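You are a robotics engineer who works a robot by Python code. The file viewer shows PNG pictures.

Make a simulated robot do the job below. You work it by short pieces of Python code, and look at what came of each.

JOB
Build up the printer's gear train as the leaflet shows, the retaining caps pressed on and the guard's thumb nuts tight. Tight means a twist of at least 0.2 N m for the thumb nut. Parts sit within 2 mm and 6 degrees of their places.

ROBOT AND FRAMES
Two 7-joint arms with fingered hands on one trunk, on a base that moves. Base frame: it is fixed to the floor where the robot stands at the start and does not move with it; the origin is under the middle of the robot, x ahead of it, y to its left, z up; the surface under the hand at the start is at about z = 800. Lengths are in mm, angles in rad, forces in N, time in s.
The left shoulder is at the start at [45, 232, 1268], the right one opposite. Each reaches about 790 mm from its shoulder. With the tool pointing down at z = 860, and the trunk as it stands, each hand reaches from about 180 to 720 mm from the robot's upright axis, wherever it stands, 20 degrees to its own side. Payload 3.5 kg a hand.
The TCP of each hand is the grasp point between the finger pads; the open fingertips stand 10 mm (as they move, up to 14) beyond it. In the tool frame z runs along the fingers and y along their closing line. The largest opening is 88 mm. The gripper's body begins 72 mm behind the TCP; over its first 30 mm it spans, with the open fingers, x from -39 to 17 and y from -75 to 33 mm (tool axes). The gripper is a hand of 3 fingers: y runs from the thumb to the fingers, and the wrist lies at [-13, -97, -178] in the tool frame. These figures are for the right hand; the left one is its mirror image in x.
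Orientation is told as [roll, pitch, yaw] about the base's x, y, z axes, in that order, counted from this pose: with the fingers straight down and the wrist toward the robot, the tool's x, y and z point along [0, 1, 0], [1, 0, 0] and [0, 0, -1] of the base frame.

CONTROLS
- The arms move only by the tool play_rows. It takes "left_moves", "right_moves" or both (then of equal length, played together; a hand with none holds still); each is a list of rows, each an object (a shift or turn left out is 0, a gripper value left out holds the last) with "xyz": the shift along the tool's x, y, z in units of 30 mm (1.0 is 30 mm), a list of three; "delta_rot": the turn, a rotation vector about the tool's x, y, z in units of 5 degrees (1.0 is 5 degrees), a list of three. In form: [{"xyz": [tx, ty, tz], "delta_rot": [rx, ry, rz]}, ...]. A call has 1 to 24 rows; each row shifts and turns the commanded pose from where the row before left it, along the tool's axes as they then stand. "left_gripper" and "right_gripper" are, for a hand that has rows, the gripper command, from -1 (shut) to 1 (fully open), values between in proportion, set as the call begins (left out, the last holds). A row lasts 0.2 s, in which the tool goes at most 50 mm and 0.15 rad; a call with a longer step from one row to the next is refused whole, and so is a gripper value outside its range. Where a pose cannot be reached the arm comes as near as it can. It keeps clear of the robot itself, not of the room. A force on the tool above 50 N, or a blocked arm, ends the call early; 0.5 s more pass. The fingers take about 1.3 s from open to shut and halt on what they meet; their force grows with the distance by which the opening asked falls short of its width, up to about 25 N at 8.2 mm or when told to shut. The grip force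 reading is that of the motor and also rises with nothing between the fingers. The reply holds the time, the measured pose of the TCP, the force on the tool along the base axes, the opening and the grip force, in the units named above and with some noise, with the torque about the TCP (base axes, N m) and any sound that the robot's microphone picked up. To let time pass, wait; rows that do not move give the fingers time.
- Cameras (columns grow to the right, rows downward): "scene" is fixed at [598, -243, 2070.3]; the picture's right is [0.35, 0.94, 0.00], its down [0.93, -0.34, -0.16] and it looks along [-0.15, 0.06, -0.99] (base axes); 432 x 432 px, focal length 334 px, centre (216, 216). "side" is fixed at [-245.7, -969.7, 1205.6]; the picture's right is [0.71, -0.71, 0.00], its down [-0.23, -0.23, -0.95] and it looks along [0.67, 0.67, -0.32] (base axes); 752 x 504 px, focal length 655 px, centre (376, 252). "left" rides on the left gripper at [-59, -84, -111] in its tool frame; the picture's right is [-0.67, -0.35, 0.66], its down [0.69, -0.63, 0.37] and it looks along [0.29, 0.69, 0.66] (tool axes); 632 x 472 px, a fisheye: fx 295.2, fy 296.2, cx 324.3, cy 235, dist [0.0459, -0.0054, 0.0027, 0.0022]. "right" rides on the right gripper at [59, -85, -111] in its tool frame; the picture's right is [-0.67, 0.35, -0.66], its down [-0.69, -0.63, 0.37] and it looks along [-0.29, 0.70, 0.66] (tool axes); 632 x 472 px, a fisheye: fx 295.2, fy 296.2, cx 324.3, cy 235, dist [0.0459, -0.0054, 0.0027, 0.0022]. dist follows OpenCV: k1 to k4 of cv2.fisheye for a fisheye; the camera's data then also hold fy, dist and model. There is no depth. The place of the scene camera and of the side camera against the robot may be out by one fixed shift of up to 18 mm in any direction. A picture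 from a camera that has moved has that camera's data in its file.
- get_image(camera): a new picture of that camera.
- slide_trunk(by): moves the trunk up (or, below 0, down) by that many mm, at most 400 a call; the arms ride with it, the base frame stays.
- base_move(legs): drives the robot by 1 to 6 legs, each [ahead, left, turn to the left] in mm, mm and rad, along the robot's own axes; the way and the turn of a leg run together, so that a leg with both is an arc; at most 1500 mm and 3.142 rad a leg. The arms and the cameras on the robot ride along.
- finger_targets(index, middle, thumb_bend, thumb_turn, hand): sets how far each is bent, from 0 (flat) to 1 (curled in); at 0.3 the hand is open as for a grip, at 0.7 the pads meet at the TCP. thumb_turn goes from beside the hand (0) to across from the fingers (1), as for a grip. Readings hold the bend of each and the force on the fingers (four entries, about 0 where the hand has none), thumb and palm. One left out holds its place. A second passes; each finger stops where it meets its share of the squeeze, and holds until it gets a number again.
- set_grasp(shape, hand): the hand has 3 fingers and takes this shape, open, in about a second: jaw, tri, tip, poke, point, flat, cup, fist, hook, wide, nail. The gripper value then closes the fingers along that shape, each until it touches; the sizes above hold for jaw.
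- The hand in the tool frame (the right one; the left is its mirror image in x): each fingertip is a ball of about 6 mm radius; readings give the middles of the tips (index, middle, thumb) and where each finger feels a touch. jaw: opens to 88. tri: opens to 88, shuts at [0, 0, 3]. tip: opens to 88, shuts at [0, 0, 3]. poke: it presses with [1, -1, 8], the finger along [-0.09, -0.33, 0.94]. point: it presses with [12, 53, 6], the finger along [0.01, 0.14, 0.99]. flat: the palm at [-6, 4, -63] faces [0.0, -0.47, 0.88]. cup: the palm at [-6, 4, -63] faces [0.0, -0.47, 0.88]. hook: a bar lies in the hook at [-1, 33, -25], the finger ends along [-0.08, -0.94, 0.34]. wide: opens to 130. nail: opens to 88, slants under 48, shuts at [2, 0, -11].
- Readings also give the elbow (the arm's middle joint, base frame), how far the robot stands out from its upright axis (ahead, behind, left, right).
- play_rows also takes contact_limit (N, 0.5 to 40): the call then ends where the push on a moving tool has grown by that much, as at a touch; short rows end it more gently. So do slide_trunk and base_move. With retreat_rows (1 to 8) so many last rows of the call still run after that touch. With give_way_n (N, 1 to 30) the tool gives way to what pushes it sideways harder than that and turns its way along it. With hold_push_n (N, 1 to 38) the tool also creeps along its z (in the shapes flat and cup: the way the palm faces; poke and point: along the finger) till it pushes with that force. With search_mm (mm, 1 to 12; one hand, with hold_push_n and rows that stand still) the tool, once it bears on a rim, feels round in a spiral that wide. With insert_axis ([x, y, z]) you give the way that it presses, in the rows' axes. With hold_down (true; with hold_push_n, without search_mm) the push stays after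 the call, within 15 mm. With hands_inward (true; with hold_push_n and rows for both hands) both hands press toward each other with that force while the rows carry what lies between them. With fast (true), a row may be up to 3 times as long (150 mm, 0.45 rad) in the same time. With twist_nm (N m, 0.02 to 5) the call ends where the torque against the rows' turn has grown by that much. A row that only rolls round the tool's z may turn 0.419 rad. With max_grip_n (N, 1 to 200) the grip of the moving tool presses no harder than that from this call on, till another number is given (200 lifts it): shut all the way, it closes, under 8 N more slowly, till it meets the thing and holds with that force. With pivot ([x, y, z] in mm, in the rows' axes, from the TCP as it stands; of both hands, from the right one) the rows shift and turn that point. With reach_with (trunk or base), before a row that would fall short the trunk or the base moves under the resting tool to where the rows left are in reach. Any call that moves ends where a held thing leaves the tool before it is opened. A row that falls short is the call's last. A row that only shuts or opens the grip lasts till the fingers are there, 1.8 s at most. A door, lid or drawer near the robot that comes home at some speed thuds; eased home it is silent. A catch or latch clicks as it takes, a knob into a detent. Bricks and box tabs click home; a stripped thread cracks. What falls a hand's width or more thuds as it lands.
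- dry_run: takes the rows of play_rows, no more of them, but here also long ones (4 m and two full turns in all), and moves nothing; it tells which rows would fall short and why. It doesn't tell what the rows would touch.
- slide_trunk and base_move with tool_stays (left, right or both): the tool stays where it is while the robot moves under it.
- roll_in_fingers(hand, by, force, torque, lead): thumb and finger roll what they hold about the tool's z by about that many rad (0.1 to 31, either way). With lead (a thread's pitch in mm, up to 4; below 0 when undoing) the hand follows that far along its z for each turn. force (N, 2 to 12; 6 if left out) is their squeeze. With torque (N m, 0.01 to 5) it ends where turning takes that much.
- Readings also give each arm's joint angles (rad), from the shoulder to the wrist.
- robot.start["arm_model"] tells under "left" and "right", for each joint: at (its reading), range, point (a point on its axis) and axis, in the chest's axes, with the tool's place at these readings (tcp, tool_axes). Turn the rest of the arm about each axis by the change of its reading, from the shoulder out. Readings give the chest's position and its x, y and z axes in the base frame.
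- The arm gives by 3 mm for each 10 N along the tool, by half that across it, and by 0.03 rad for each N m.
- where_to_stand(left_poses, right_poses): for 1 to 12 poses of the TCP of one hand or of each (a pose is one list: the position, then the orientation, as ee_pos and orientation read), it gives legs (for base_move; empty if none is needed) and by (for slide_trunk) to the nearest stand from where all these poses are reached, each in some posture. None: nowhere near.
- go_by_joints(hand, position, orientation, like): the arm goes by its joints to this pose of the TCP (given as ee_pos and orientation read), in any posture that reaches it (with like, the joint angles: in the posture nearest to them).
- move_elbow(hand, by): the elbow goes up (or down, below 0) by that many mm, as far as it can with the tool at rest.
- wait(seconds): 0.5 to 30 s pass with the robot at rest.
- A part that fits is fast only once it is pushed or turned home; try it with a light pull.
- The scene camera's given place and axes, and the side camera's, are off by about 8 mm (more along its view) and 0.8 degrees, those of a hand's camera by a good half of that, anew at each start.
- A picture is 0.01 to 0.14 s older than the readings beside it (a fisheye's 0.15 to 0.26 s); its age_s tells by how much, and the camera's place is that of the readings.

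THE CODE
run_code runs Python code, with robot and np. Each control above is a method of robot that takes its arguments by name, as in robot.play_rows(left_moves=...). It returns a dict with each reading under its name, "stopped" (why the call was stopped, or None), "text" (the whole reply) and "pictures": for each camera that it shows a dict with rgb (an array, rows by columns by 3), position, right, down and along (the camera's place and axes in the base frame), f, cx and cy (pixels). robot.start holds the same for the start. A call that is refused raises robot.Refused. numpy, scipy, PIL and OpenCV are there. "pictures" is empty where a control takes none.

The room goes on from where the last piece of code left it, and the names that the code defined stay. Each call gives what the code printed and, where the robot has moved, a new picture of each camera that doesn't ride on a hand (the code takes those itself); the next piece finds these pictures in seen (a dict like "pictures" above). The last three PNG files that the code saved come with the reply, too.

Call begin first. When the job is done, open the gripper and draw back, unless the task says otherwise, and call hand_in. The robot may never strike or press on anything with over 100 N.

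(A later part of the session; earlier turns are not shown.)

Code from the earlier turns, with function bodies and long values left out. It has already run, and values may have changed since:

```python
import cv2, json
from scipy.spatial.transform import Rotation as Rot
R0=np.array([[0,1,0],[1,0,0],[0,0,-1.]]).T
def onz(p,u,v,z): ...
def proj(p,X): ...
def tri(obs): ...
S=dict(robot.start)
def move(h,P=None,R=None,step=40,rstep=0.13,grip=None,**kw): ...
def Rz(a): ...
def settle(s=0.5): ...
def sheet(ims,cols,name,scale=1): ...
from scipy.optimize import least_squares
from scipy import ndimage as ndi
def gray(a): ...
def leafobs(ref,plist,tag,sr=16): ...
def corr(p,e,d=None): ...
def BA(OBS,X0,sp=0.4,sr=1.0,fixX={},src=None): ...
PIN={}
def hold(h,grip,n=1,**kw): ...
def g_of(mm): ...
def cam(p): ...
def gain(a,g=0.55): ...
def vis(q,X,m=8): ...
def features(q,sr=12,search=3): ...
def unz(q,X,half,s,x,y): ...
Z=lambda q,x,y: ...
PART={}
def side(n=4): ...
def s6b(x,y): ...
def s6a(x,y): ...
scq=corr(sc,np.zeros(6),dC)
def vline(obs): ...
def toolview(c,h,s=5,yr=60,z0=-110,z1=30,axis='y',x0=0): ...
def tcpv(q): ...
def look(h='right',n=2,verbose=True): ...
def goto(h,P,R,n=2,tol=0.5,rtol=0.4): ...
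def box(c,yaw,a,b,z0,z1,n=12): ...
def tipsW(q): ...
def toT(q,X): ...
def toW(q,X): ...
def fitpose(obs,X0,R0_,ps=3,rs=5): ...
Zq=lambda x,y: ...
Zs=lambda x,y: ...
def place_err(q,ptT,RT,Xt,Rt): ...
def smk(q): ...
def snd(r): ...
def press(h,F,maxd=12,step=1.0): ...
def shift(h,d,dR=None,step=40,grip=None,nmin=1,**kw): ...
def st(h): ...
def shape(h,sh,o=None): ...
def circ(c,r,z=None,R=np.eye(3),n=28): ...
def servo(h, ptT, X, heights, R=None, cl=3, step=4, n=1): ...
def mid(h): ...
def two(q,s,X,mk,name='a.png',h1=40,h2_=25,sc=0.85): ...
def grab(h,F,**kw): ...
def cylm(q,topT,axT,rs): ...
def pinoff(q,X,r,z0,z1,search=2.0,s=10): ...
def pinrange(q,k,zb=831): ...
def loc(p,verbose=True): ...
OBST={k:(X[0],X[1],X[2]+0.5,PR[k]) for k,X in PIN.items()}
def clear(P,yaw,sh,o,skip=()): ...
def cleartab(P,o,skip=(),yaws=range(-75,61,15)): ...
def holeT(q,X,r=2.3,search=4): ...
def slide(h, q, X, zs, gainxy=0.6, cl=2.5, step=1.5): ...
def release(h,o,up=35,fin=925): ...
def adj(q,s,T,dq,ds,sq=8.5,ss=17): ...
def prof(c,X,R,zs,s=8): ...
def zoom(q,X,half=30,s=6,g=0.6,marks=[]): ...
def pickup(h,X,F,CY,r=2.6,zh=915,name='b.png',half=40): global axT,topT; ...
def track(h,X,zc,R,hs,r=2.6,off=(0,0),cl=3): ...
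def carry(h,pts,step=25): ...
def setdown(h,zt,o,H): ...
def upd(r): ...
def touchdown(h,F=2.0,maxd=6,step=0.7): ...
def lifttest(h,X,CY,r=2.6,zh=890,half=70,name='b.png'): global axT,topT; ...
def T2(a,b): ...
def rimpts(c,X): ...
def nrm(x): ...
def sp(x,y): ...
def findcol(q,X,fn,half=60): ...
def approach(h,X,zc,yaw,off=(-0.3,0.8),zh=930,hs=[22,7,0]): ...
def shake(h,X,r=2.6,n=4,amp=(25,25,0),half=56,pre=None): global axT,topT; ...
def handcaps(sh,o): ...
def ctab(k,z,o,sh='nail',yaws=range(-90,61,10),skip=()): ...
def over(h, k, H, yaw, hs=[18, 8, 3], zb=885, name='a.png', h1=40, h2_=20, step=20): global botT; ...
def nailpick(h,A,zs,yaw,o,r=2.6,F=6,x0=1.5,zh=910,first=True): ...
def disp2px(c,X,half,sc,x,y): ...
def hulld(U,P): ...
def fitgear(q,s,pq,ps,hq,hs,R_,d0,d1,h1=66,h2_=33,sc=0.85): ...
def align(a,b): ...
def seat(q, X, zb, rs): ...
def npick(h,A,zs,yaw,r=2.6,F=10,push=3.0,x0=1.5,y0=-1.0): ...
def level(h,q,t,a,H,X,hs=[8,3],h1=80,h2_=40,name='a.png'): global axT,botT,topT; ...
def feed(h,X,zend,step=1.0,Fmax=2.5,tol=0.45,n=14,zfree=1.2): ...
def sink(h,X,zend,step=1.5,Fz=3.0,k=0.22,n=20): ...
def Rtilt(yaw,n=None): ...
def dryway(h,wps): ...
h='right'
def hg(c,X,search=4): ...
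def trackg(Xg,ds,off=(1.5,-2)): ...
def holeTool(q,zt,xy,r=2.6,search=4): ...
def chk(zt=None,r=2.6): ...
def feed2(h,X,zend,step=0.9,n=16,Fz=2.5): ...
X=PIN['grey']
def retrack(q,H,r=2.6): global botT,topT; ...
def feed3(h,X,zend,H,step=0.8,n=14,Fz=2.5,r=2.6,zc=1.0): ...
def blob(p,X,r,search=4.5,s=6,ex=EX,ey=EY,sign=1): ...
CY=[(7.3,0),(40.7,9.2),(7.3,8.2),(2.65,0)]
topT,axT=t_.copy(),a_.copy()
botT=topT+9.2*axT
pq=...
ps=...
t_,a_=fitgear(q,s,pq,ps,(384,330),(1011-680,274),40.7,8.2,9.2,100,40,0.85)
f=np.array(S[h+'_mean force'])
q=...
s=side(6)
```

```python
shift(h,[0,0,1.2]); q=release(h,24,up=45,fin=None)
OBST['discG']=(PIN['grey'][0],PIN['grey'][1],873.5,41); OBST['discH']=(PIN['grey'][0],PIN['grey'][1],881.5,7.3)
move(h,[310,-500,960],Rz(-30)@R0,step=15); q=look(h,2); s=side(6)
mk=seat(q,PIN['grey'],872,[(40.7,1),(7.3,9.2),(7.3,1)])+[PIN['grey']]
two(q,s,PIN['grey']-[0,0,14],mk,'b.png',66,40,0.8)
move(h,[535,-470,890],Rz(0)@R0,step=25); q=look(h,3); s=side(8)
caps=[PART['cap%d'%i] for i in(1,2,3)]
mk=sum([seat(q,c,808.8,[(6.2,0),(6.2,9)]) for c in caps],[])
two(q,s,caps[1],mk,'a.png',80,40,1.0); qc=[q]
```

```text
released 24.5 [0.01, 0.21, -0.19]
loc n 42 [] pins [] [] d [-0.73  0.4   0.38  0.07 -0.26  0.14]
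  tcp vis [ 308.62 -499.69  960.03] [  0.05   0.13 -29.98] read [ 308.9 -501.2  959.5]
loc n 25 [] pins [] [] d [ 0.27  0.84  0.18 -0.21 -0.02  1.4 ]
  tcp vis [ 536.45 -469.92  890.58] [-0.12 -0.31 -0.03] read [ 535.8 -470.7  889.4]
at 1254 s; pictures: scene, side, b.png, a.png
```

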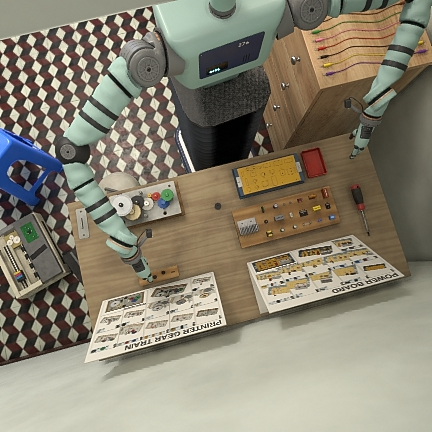

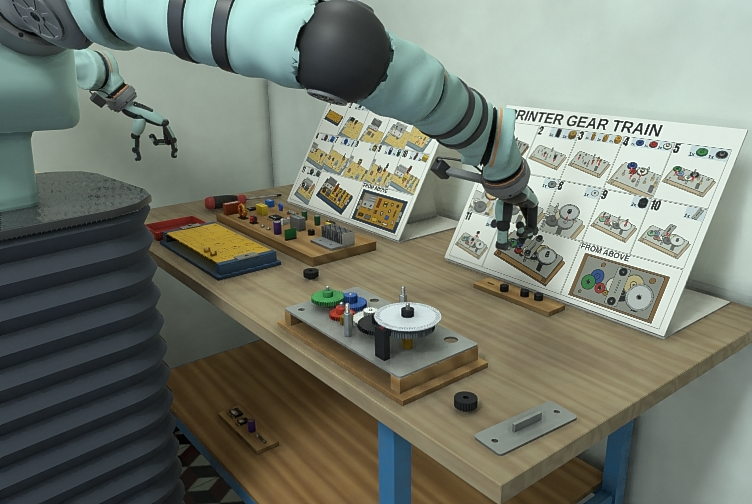

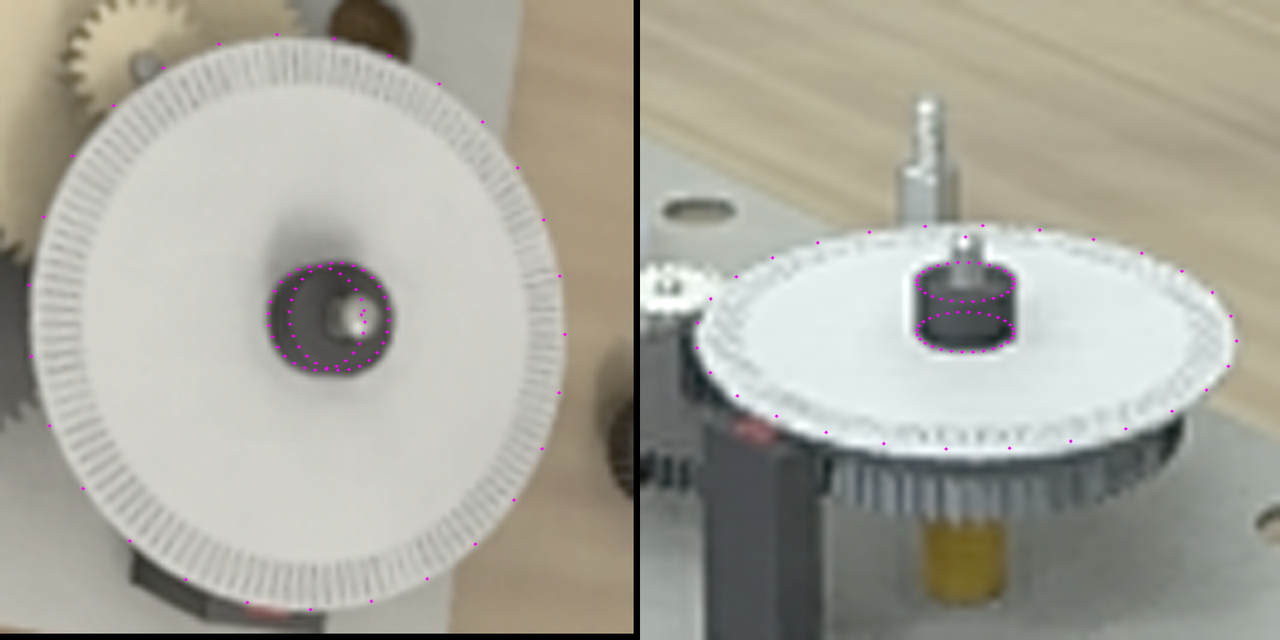

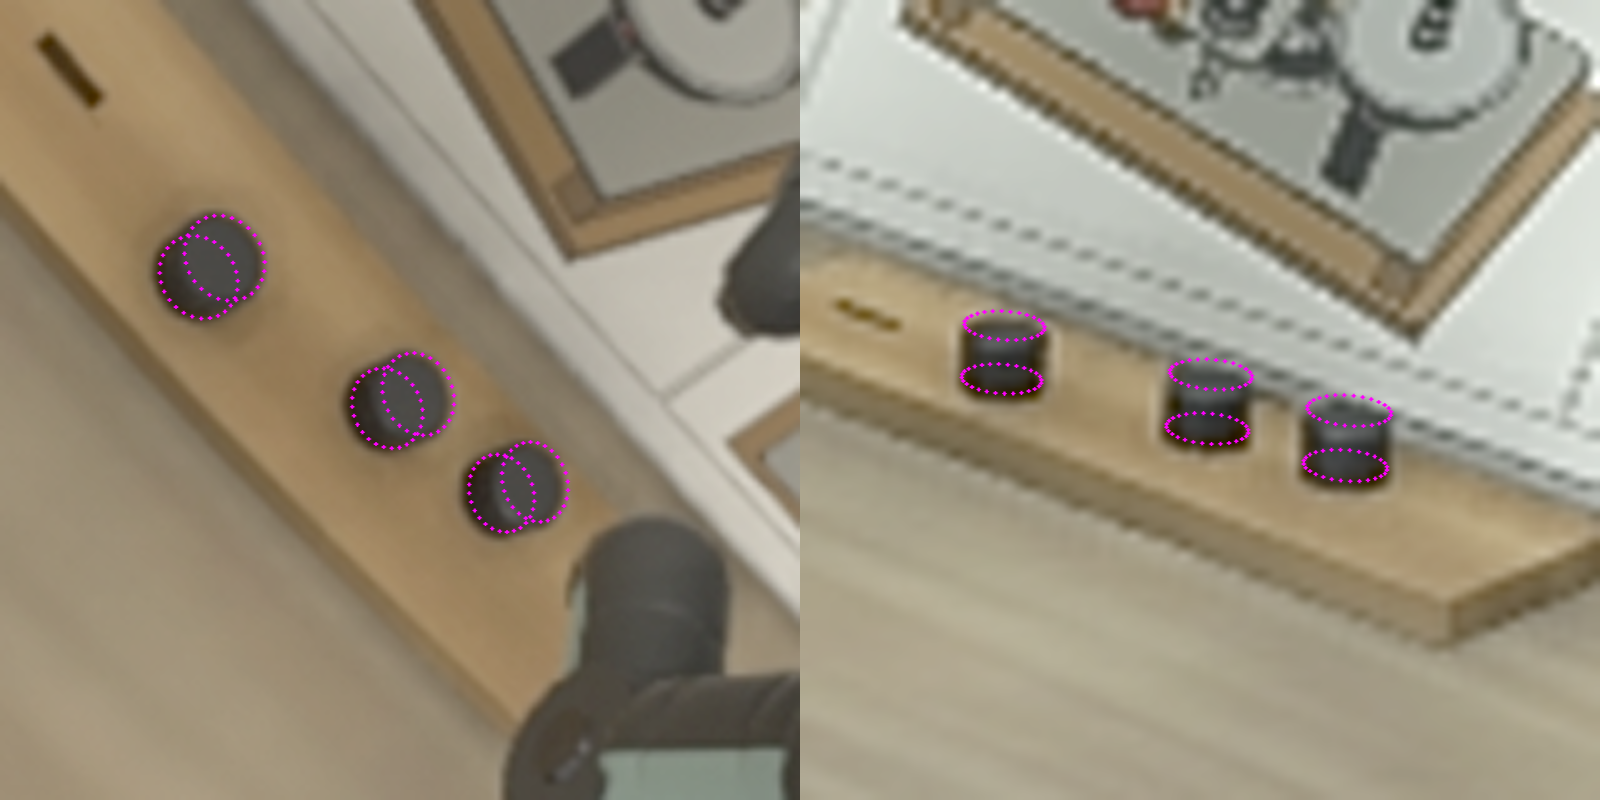

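```python
print(type(scq))
sc_=scq() if callable(scq) else scq
B1=onz(s,445,259,800.4); B2=onz(s,663,336,800.4); print(B1,B2)
T1,e1=tri([(s,509,106),(sc_,229,327)]); T2,e2=tri([(s,745,129),(sc_,86,362)]); print(T1,e1,T2,e2)
u0,v0=np.round(proj(q,caps[1])).astype(int)
for xy in[(300,130),(780,590)]:
    print(onz(q,u0-80+(xy[0]+.5)/5-.5,v0-80+(xy[1]+.5)/5-.5,800.4))
nL=np.cross(B2-B1,(T1+T2)/2-B1); nL/=np.linalg.norm(nL); nL*=-np.sign(nL[0]); print(nL)
def clearP(P,R,sh,o,others):
    C=handcaps(sh,o); W=np.array(P)+C[:,:3]@R.T
    cl=((W-B1)@nL-C[:,3]).min(); cc=99
    for c in others:
        a=np.maximum(np.hypot(W[:,0]-c[0],W[:,1]-c[1])-6.5,0); b=np.maximum(W[:,2]-818,0); cc=min(cc,(np.hypot(a,b)-C[:,3]).min())
    return round(cl,1),round(cc,1)
for i in range(3):
    print(i,[(y,*clearP([caps[i][0],caps[i][1],804],Rz(y)@R0,'nail',24,caps[i+1:])) for y in(-60,-45,-30,-15,0,15,30,45)])
for k,z in(('green',853.8-4),('red',844.8-4),('grey',881.2-4)):
    ctab(k,z,22,'nail',skip=[k+'H','discH' if k=='grey' else ''])
```

```text
<class 'dict'>
[ 631.8  -260.98  800.4 ] [ 589.07 -676.31  800.4 ]
[ 792.4  -273.3  1061.44] [array([-0.6,  0.1]), array([-0.2,  0.3])] [ 732.83 -691.99 1063.87] [array([-1.6,  0.5]), array([-0.6,  0.5])]
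[ 602.21 -434.15  800.4 ]
[ 598.13 -556.36  800.4 ]
[-0.86  0.09  0.5 ]
0 [(-60, np.float64(28.5), np.float64(3.8)), (-45, np.float64(24.0), np.float64(4.4)), (-30, np.float64(20.8), np.float64(7.9)), (-15, np.float64(19.2), np.float64(12.1)), (0, np.float64(20.0), np.float64(15.2)), (15, np.float64(22.5), np.float64(16.4)), (30, np.float64(24.8), np.float64(17.7)), (45, np.float64(27.1), np.float64(15.5))]
1 [(-60, np.float64(21.5), np.float64(-0.5)), (-45, np.float64(17.0), np.float64(4.1)), (-30, np.float64(13.8), np.float64(4.5)), (-15, np.float64(12.2), np.float64(5.9)), (0, np.float64(13.0), np.float64(7.0)), (15, np.float64(15.5), np.float64(7.6)), (30, np.float64(17.8), np.float64(8.8)), (45, np.float64(20.0), np.float64(6.1))]
2 [(-60, np.float64(17.9), 99), (-45, np.float64(13.4), 99), (-30, np.float64(10.2), 99), (-15, np.float64(8.6), 99), (0, np.float64(9.4), 99), (15, np.float64(11.9), 99), (30, np.float64(14.2), 99), (45, np.float64(16.4), 99)]
green -90:8(greenG) -80:8(greenG) -70:8(greenG) -60:8(blueH) -50:8(blueH) -40:8(greenG) -30:8(greenG) -20:8(greenG) -10:8(greenG) 0:8(greenG) 10:8(greenG) 20:8(greenG) 30:8(greenG) 40:8(greenG) 50:8(greenG) 60:8(greenG)
red -90:-2(greenH) -80:0(greenG) -70:1(greenG) -60:3(greenG) -50:6(greenG) -40:8(redG) -30:8(redG) -20:8(redG) -10:8(blueH) 0:5(blueH) 10:3(blueH) 20:2(blueH) 30:2(blueH) 40:1(greenG) 50:0(greenG) 60:-0(greenG)
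grey -90:8(discG) -80:8(discG) -70:8(discG) -60:8(discG) -50:8(discG) -40:8(discG) -30:8(discG) -20:8(discG) -10:8(discG) 0:8(discG) 10:8(discG) 20:8(discG) 30:8(discG) 40:8(discG) 50:8(discG) 60:8(discG)
at 1254 s; pictures: none, as the robot has not moved
```

```python
from scipy.spatial import ConvexHull
def capfit(q,c,z0=808.8,H=9,r=6.5,free=False):
    C0=np.array([c[0],c[1],z0]); u,v=proj(q,C0+[0,0,H/2]); g=gray(q['rgb']); K=8; hf=26
    u0,v0=int(round(u)),int(round(v)); a=cv2.resize(g[v0-hf:v0+hf,u0-hf:u0+hf].astype(np.float32),None,fx=K,fy=K,interpolation=cv2.INTER_CUBIC)
    lo=np.median(a[hf*K-20:hf*K+20,hf*K-20:hf*K+20]); hi=np.percentile(a,70); m=a<(lo+hi)/2
    lab,n=ndi.label(m); m=lab==lab[hf*K,hf*K]; cs,_=cv2.findContours(m.astype(np.uint8),cv2.RETR_EXTERNAL,cv2.CHAIN_APPROX_NONE)
    P=(cs[0][::6,0]+0.5)/K-0.5+[u0-hf,v0-hf]
    def f(x):
        rr,HH=(x[2],x[3]) if free else (r,H)
        M=np.vstack([circ(C0+[x[0],x[1],0],rr,n=60),circ(C0+[x[0],x[1],HH],rr,n=60)]); return np.r_[hulld(proj(q,M),P),0.01*(x[2]-r),0.01*(x[3]-H)]
    so=least_squares(f,[0,0,r,H],loss='soft_l1',f_scale=0.5); print('  capfit',so.x.round(2),np.sqrt(np.mean(so.fun**2)).round(2))
    return C0+[so.x[0],so.x[1],0]
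for c in caps: capfit(q,c,free=True)
CAP=[capfit(q,c) for c in caps]; print(CAP)
for i,y in((0,10),(1,25),(2,-60),(2,40)):
    print(i,y,dryway(h,[([*CAP[i][:2],850],Rz(y)@R0),([*CAP[i][:2],800],Rz(y)@R0)]).split('\n')[0])
hold(h,g_of(24),3); yaw=10; R=Rz(yaw)@R0
move(h,[545,CAP[0][1],865],R,step=15); q=look(h,2); c1=capfit(q,CAP[0],free=True); c1=capfit(q,CAP[0])
move(h,[c1[0],c1[1],845],R,step=8,contact_limit=4); q=look(h,2); s=side(6)
two(q,s,c1,seat(q,c1,808.8,[(6.5,0),(6.5,9)]),'a.png',66,40)
```

```text
capfit [-0.14  0.08  7.5   7.01] 0.26
  capfit [-0.99  0.61  7.06  8.41] 0.17
  capfit [-0.88  0.75  7.1   8.6 ] 0.22
  capfit [-0.8  0.3  6.5  9. ] 0.96
  capfit [-1.19  0.79  6.5   9.  ] 0.6
  capfit [-1.07  0.87  6.5   9.  ] 0.66
[array([ 563.76, -434.44,  808.8 ]), array([ 567.98, -468.72,  808.8 ]), array([ 569.88, -491.92,  808.8 ])]
0 10 every row is in reach
1 25 every row is in reach
2 -60 every row is in reach
2 40 right hand would fall short: row 11, 12, 14, 16, 18, 20, 22, 24 (row 11: the arm is stretched; short by 4.0 mm and 0.035 rad; the last pose is in reach with the trunk moved by -150.0 mm; with reach_with the robot looks for a place from which the rows are in reach)
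loc n 29 [] pins [] [] d [ 0.51  0.54 -0.11  0.4  -0.55  1.05]
  tcp vis [ 545.56 -432.98  866.  ] [ 0.41  0.21 10.02] read [ 544.3 -434.   865.9]
  capfit [ 0.77 -0.61  7.75  6.77] 0.59
  capfit [-0.01 -0.28  6.5   9.  ] 1.39
loc n 22 [] pins [] [] d [-0.08 -0.42  0.05 -0.78 -0.17  1.25]
  tcp vis [ 565.4  -432.58  845.73] [-0.23  0.06 10.01] read [ 565.4 -431.8  845.3]
at 1258 s; pictures: scene, side, a.png
```

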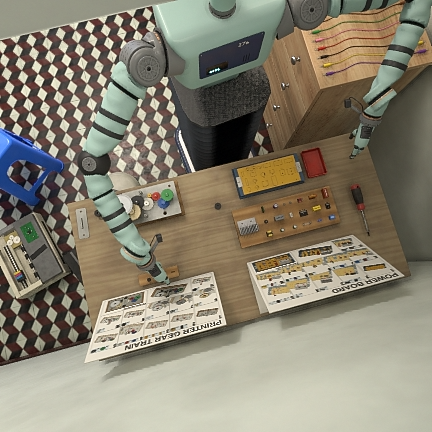

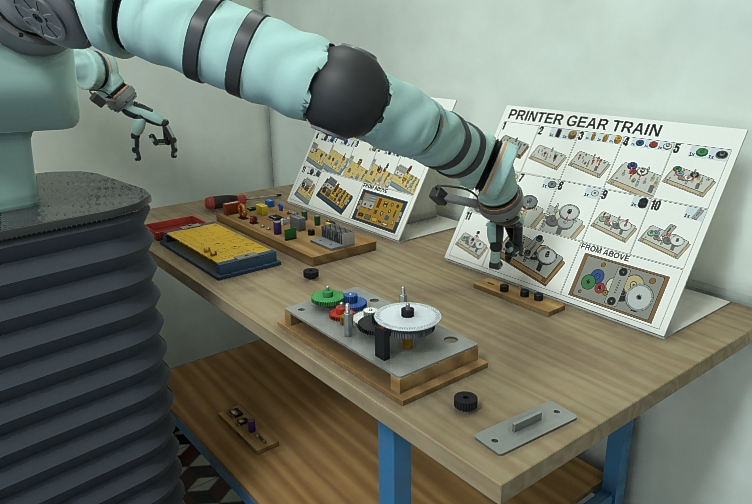

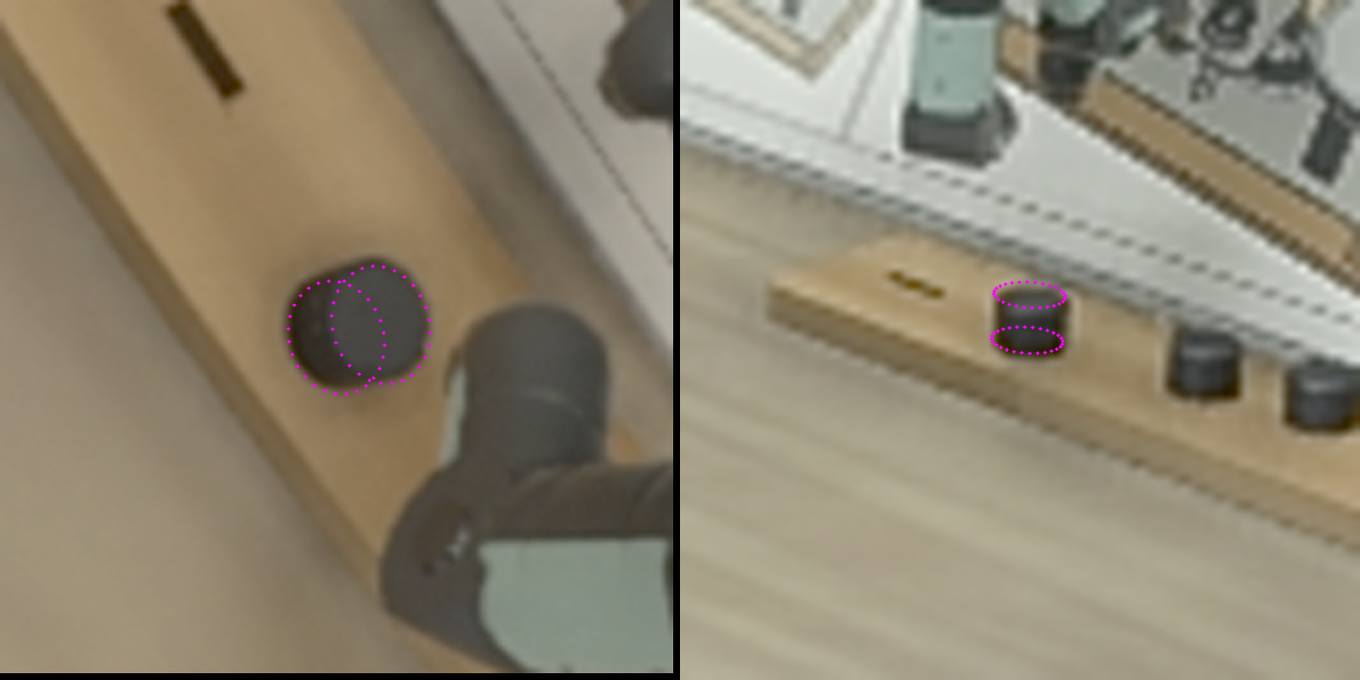

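```python
CH=8.8; CR=6.8; CY=[(CR,0),(CR,CH)]
def capdown(c,yaw,o=22,off=(2.0,-1.5),hs=[20,11,5,1.5]):
    R=Rz(yaw)@R0; hold(h,g_of(o),3); settle()
    q=servo(h,np.array([off[0],off[1],-3.8]),c,hs,R,cl=3.5)
    touchdown(h,1.0,5); q=look(h,2,False); s=side(4); print('cap in tool',toT(q,c))
    two(q,s,c,seat(q,c,808.8,[(CR,0),(CR,CH)]),'a.png',50,33); return q,s
c1=c1+[0.3,0.4,0]
q,s=capdown(c1,10)
```

```text
at [-0.01 -0.4  19.39] d [ 0.28  0.07 -0.65] F [0.52, -0.23, 0.09]
  at [-0.75 -0.05 10.84] d [ 1.25  0.71 -1.38] F [0.11, -0.15, 0.53]
  at [0.55 0.02 6.14] d [ 0.36  1.21 -0.44] F [0.33, 0.18, -0.07]
  at [-0.34 -0.05  1.29] d [ 0.55  0.64 -1.43] F [0.03, 0.03, -0.25]
   z [564.3, -435.9, 806.4] [-0.04, 0.17, 0.13] [0.0, 0.0, 0.0, 0.0, 0.0, 0.0] None
   z [565.3, -436.1, 805.6] [0.1, -0.13, -0.09] [0.0, 0.1, 0.1, 0.0, 0.0, 0.0] None
   z [565.1, -437.8, 803.6] [-0.28, -0.35, -0.17] [0.1, 0.0, 0.1, 0.1, 0.1, 0.1] None
   z [565.3, -437.5, 803.2] [0.09, -0.35, 0.95] [0.3, 0.0, 0.1, 0.0, 0.1, 0.0] [[5.5, 14.2, -4.1], None, None]
   z [564.3, -437.8, 803.2] [0.44, -0.45, 0.82] [2.0, 0.0, 0.0, 0.1, 0.0, 0.0] [[5.0, 14.3, -3.8], None, None]
   z [564.2, -437.6, 802.8] [-0.14, -0.59, 2.21] [1.6, 0.0, 0.0, 0.1, 0.0, 0.0] [[4.5, 14.0, -4.6], None, None]
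cap in tool [ 2.09 -0.99 -5.9 ]
at 1272 s; pictures: scene, side, a.png
```

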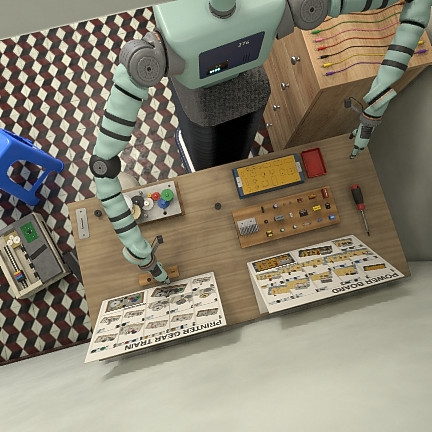

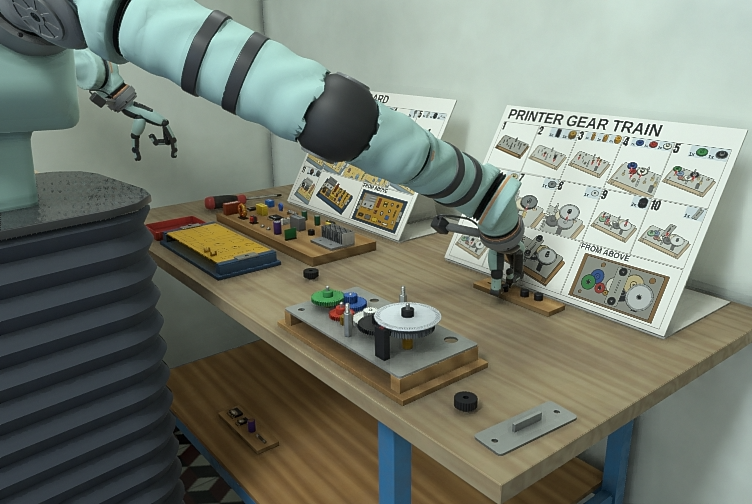

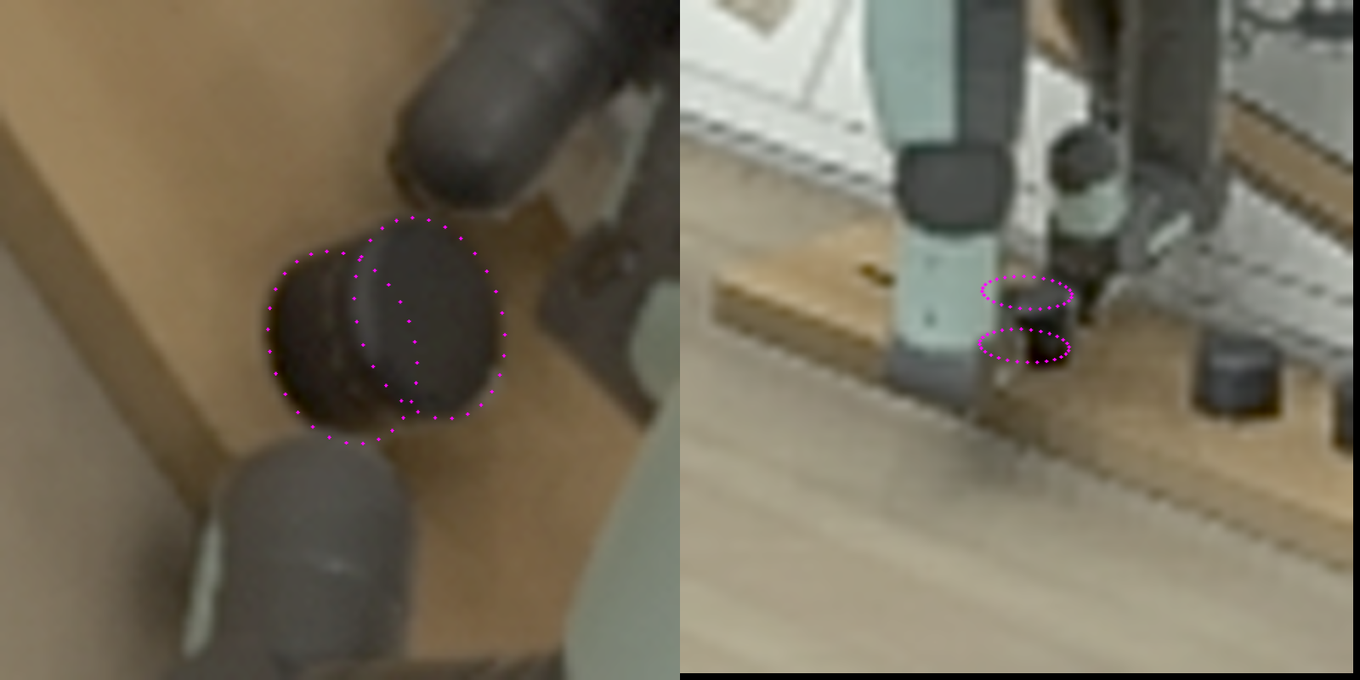

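```python
def capgrab(c):
    global topT,axT,botT
    hold(h,-1,3,max_grip_n=10,hold_push_n=2.5); settle(1.0); print(S[h+'_opening'],S[h+'_fingertips'],S[h+'_finger forces'],S[h+'_touch'],S[h+'_mean force'])
    q=look(h,2,False); botT=toT(q,c); botT[1]=mid(h)[1]; axT=q['Rv'].T@np.array([0,0,-1.]); topT=botT-CH*axT; print(botT)
    ims=[zoom(q,toW(q,botT),40,7,g=0.5,marks=cylm(q,topT,axT,CY))]
    shift(h,[0,0,6],step=2); settle(1.5)
    for d in([-12,0,0],[0,0,0]):
        shift(h,d,step=12); settle(1.5); q=look(h,2,False); print(S[h+'_fingertips'],S[h+'_finger forces'],S[h+'_touch'])
        ims.append(zoom(q,toW(q,botT),40,7,g=0.5,marks=cylm(q,topT,axT,CY)))
    sheet(ims,3,'a.png'); return q
q=capgrab(c1)
```

```text
9.9 [[3.2, 8.8, -10.7], [-7.7, -1.9, -48.7], [3.3, -11.6, -13.1]] [9.7, 0.1, 0.1, 0.0, 7.5, 0.0] [[1.8, 6.0, -8.1], None, [2.6, -8.4, -10.1]] [0.51, -0.32, 2.18]
[ 1.77 -1.4  -6.13]
[[4.7, 8.7, -10.4], [-7.7, -1.9, -48.7], [3.8, -13.3, -11.9]] [8.1, 0.0, 0.0, 0.1, 8.1, 0.0] [[2.0, 4.8, -8.0], None, [2.8, -8.0, -11.2]]
[[2.5, 7.5, -11.2], [-7.7, -1.9, -48.7], [4.0, -12.9, -11.7]] [7.9, 0.0, 0.0, 0.1, 7.9, 0.0] [[0.9, 4.4, -8.1], None, [3.6, -9.7, -8.1]]
at 1283 s; pictures: scene, side, a.png
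```

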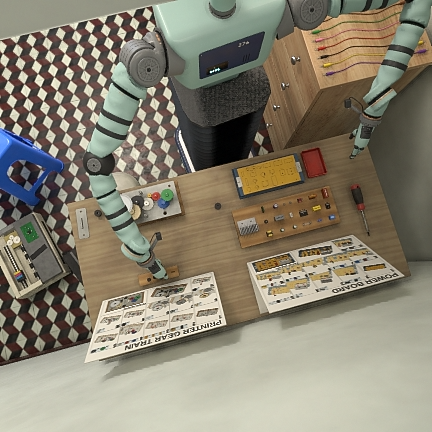

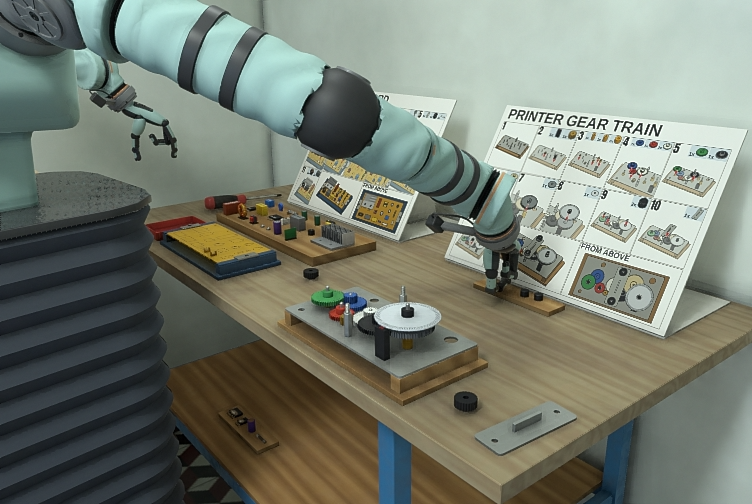

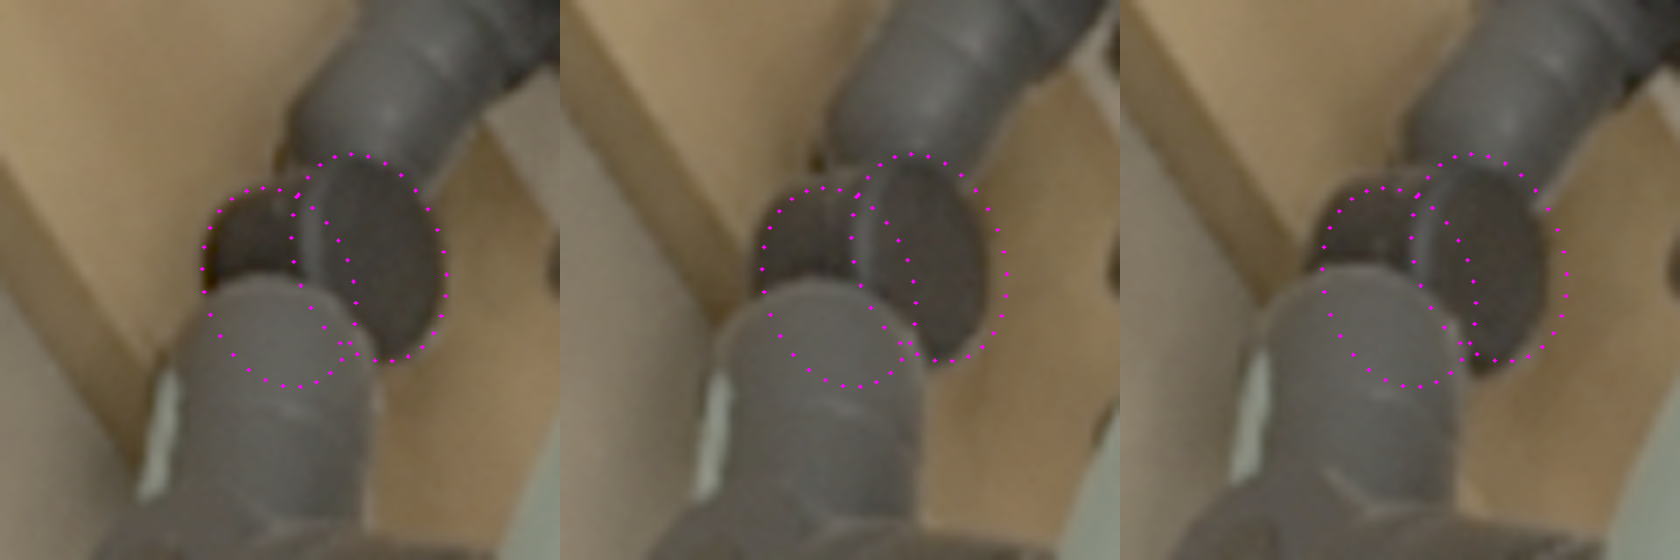

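```python
X=PIN['green']; yaw=-45
print(dryway(h,[([520,-420,850],Rz(0)@R0),([400,-340,880],Rz(-25)@R0),([300,-319,880],Rz(yaw)@R0),([300,-319,848],Rz(yaw)@R0)]).split('\n')[0])
shift(h,[-10,0,20],step=8)
move(h,[430,-350,850],Rz(-20)@R0,step=16,rstep=0.06); print(S[h+'_finger forces'])
move(h,[400,-335,880],step=12)
q,s=over(h,'green',CH,yaw,hs=[14,7],zb=885,h1=33,h2_=16,step=14); q=look(h,4,False); s=side(10)
two(q,s,toW(q,botT),cylm(q,topT,axT,CY)+[X],'a.png',33,16,1.0); print(S[h+'_fingertips'],S[h+'_touch'])
```

```text
every row is in reach
[7.5, 0.0, 0.0, 0.0, 7.3, 0.0]
  at [-0.01  0.2  13.67] d [-1.07  0.81 -0.08] F [0.01, -0.37, -0.01]
  at [-0.13 -1.11  7.4 ] d [-0.31  1.21 -0.02] F [0.1, 0.01, -0.27]
elbow [49.3, -491.9, 1078.5] [8.1, 0.0, 0.0, 0.0, 8.0, 0.0]
[[2.5, 8.5, -10.8], [-7.7, -1.9, -48.7], [3.4, -11.7, -11.2]] [[2.3, 5.2, -11.0], None, [3.5, -7.9, -11.7]]
at 1294 s; pictures: scene, side, a.png
```

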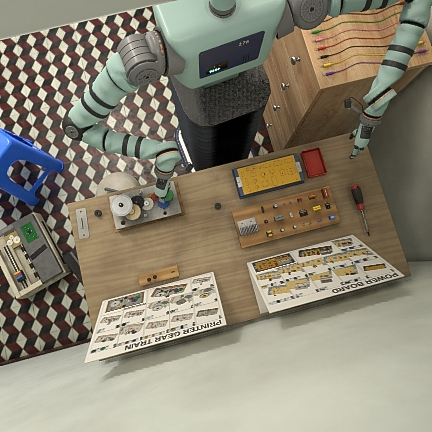

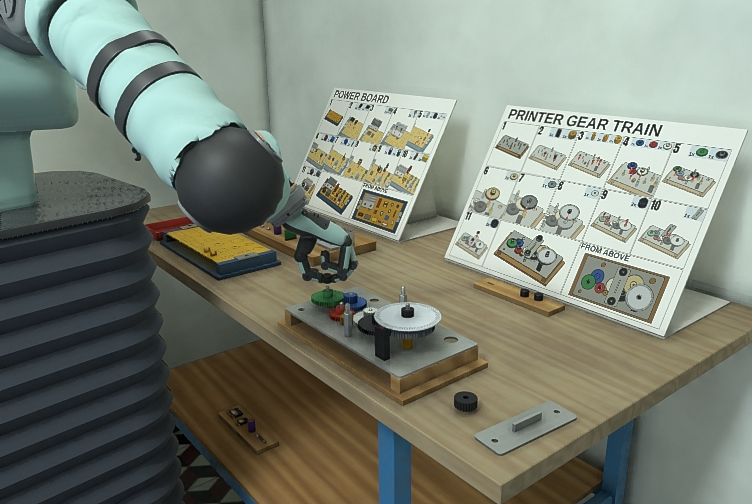

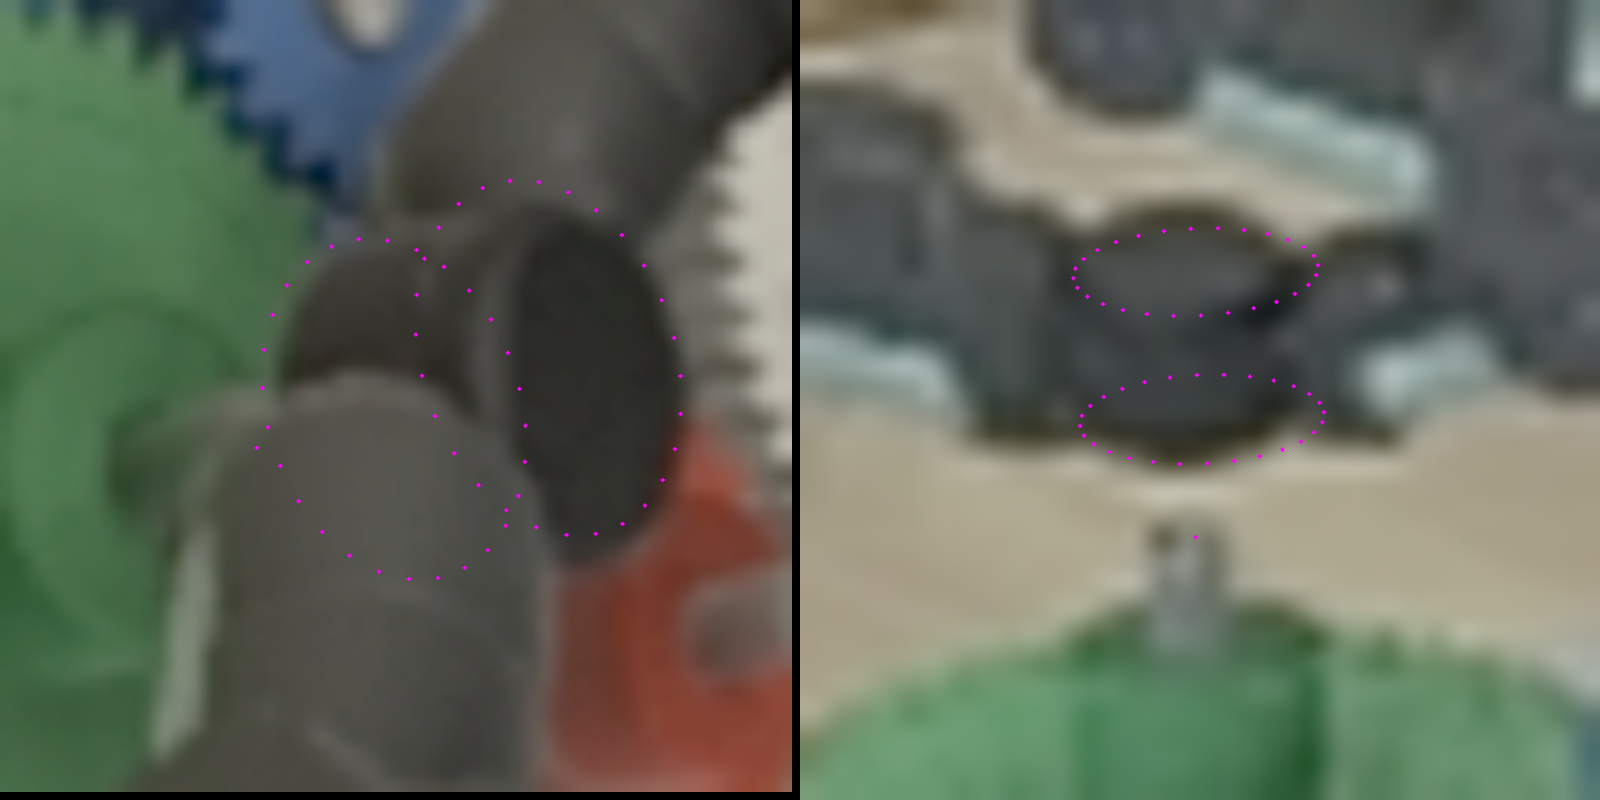

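```python
def fitcap(q,s,ptop,psil,ps,h1=33,h2_=16,sc=1.0,W=800):
    Xc=toW(q,botT); A_=[disp2px(q,Xc,h1,sc,*a) for a in ptop]; B_=[disp2px(q,Xc,h1,sc,*a) for a in psil]; C_=[disp2px(s,Xc,h2_,sc,a[0]-W,a[1]) for a in ps]
    c0=(topT+botT)/2
    def un(x): a=np.array([x[3],x[4],1.]); a/=np.linalg.norm(a); return c0+x[:3]-a*CH/2,a
    def f(x):
        t,a=un(x); Rq=Rot.align_vectors([q['Rv']@-a],[[0,0,1]])[0].as_matrix()
        T=circ(toW(q,t),CR-0.1,R=Rq,n=60); Bm=circ(toW(q,t+a*CH),CR,R=Rq,n=60)
        r=[hulld(proj(q,T),A_)/0.5,hulld(proj(q,np.vstack([T,Bm])),B_)/0.5,x[:3]/2,[(x[4]-axT[1])/0.08]]
        if len(C_): r.append(hulld(proj(s,np.vstack([T,Bm])),C_)/0.5)
        return np.concatenate(r)
    so=least_squares(f,np.r_[0,0,0,axT[0],axT[1]],x_scale=[1,1,1,.05,.05],loss='soft_l1'); t,a=un(so.x)
    print('shift',so.x[:3],'axis',a,'tilt',np.degrees(np.arccos(-(q['Rv']@a)[2])).round(1),'rms',np.sqrt(np.mean(so.fun**2)).round(2),'sd',np.sqrt(np.diag(np.linalg.inv(so.jac.T@so.jac))))
    return t,a
t_,a_=fitcap(q,s,[(545,208),(600,235),(650,300),(682,380),(680,460),(655,520),(610,562),(570,570),(495,245),(478,310),(480,380)],[(420,225),(350,245),(305,290),(280,370)],[(1120,228),(1190,208),(1260,222),(1110,450),(1170,465),(1240,452),(1290,425)])
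print(t_,t_+CH*a_)
i1=zoom(q,toW(q,botT),33,8,marks=cylm(q,t_,a_,CY)); i2=zoom(s,toW(q,botT),16,16,marks=cylm(q,t_,a_,CY))
settle(4); q=look(h,4,False); print(S[h+'_finger forces'])
sheet([i1,i2,zoom(q,toW(q,botT),33,8,marks=cylm(q,t_,a_,CY))],3,'a.png')
```

```text
shift [-0.34 -0.89 -0.75] axis [ 0.21 -0.04  0.98] tilt 12.1 rms 0.68 sd [0.19 0.27 0.27 0.02 0.03]
[  0.5   -2.14 -15.57] [ 2.33 -2.46 -6.97]
[8.1, 0.0, 0.0, 0.0, 7.8, 0.0]
at 1298 s; pictures: scene, side, a.png
```

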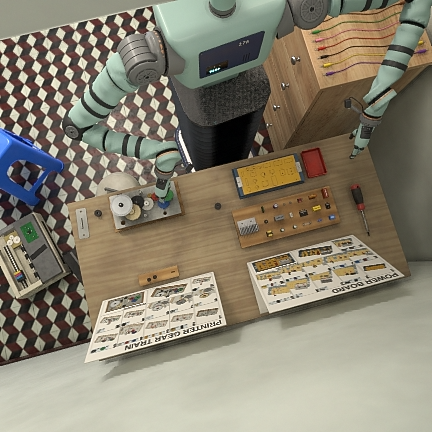

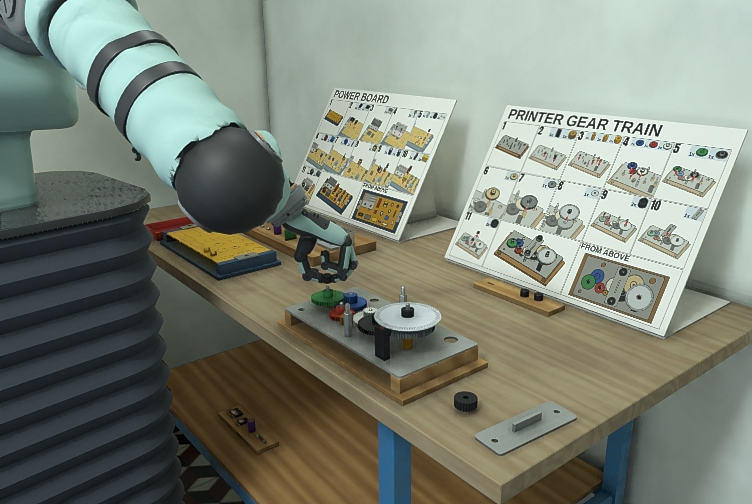

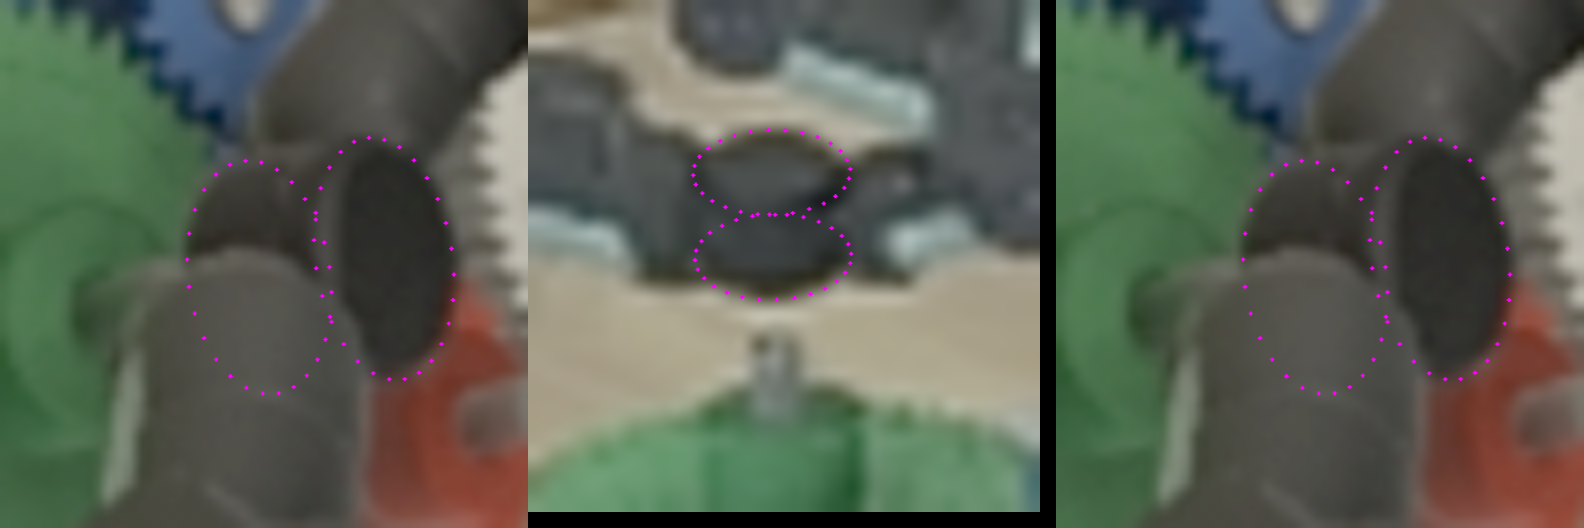

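```python
q,s=level(h,q,t_,a_,CH,X,[9,5,3],33,16)
```

```text
at [0.74 0.3  9.22] d [-0.8   0.6  -0.25] F [-0.07, 0.3, 0.02]
  at [-0.57 -0.48  5.21] d [-1.14  0.71 -0.14] F [-0.25, 0.27, -0.12]
  at [0.11 0.39 2.54] d [-1.1   1.09  0.06] F [-0.14, 0.32, -0.09]
tilt 0.05 [8.8, 0.0, 0.0, 0.1, 8.8, 0.0]
at 1303 s; pictures: scene, side, a.png
```

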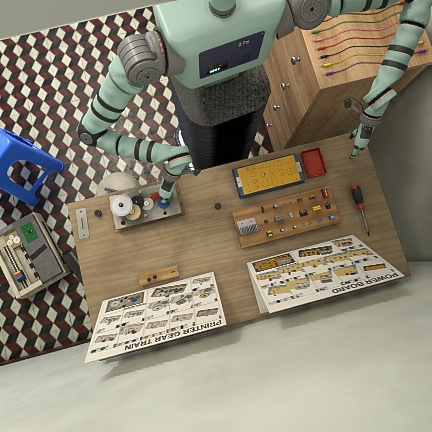

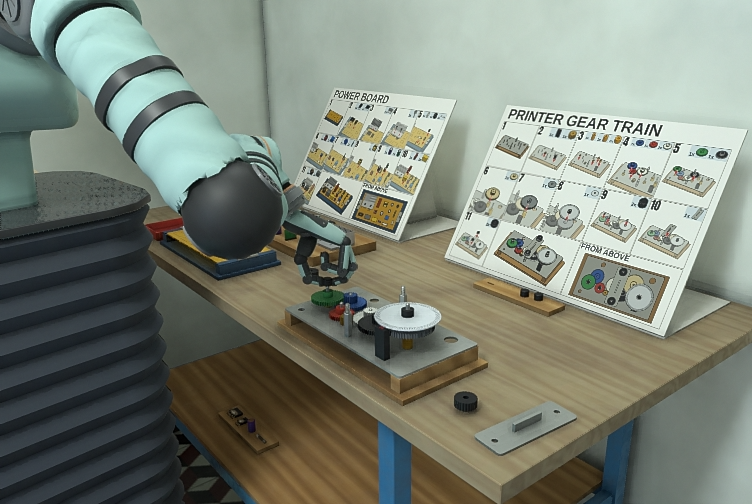

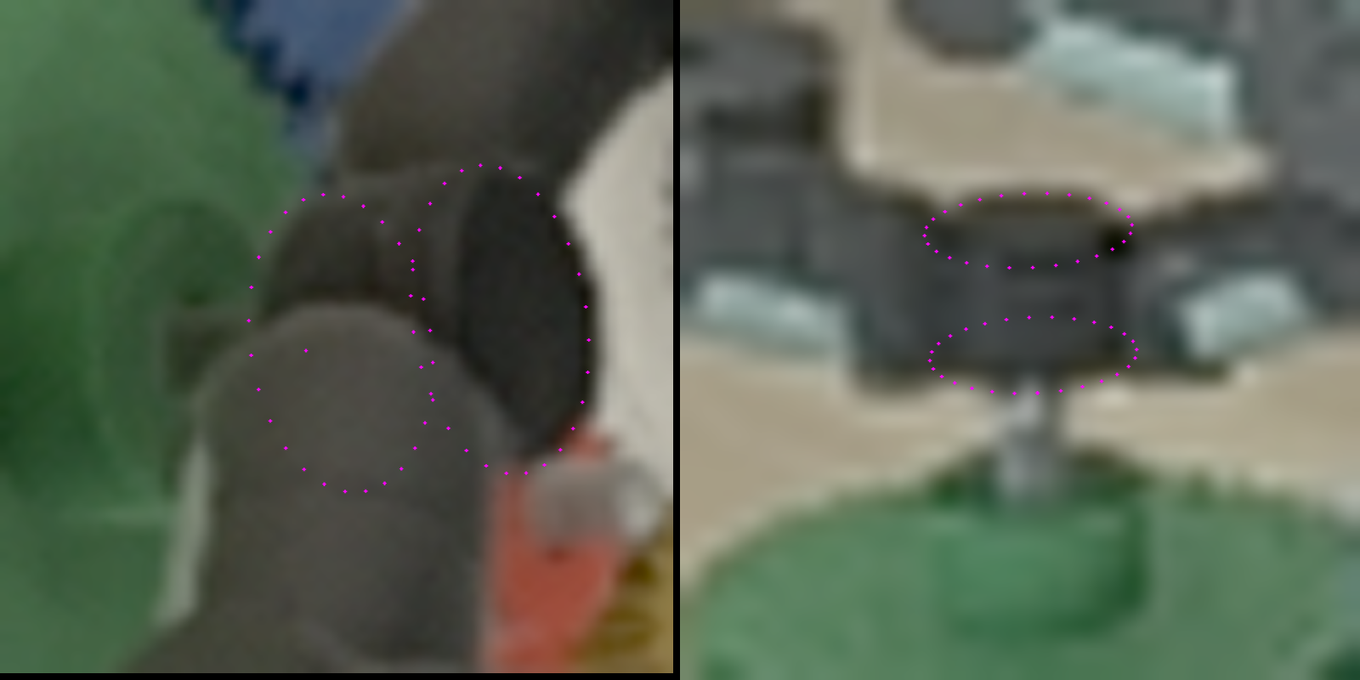

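```python
topT=topT+[-0.2,0,-0.6]; botT=topT+CH*axT
def feedcap(h,X,Fz=4.0,n=14,step=0.8,zmin=-7.5):
    q=look(h,1,False); f=np.zeros(3); print('start',toW(q,botT)-X); snapped=False
    for i in range(n):
        b=toW(q,botT); e=X[:2]-b[:2]
        if b[2]<=X[2]+zmin: break
        lat=np.linalg.norm(f[:2]); inside=b[2]<X[2]-0.8
        d=(np.clip(0.25*f[:2],-0.7,0.7) if lat>0.7 else np.zeros(2)) if (inside or lat>1.0) else 0.6*e
        dz=-step if lat<2.2 else 0
        if not inside and b[2]<X[2]+2.3 and np.linalg.norm(e)>0.6 and i<5 and f[2]<0.6: dz=0
        r=shift(h,[*d,dz]); r2=settle(); snapped=snapped or 'snap' in r['text'] or 'snap' in r2['text']
        q=look(h,1,False); b=toW(q,botT); f=np.array(S[h+'_mean force'])
        print('  ',b-X,f,S[h+'_finger forces'][0])
        if f[2]>Fz or lat>5: break
    print('snapped',snapped); return q
q=feedcap(h,X,Fz=2.5); s=side(8); two(q,s,toW(q,botT),cylm(q,topT,axT,CY)+[X],'a.png',33,16)
```

```text
start [-0.24  0.26  4.07]
   [0.51 0.5  2.69] [ 0.01 -0.04 -0.26] 8.8
   [ 0.31 -0.26  2.17] [-0.24  0.06  0.1 ] 8.0
   [-0.11 -0.51  1.97] [ 0.37 -0.19 -0.21] 8.3
   [-0.81  0.41  0.59] [ 0.08 -0.4  -0.3 ] 8.4
   [-0.8   0.4   0.59] [ 0.01 -0.03  0.17] 9.0
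   [ 0.69  0.83 -0.35] [1.21 0.84 0.54] 4.0
   [ 0.59  0.7  -0.38] [0.31 0.94 0.88] 3.3
   [ 0.57  0.51 -1.47] [2.66 2.94 0.46] 8.8
   [ 1.19  1.08 -1.3 ] [1.24 2.63 0.01] 7.5
   [ 1.24  1.47 -1.23] [0.86 1.61 0.92] 3.5
   [ 2.2   2.04 -2.51] [-0.25  0.82  0.57] 2.7
   [ 1.91  2.13 -3.31] [0.72 0.69 0.64] 3.3
   [ 2.27  2.5  -4.14] [-0.01  1.89  1.34] 6.7
   [ 2.78  3.28 -4.68] [5.07 3.96 0.91] 8.4
snapped False
at 1324 s; pictures: scene, side, a.png
```

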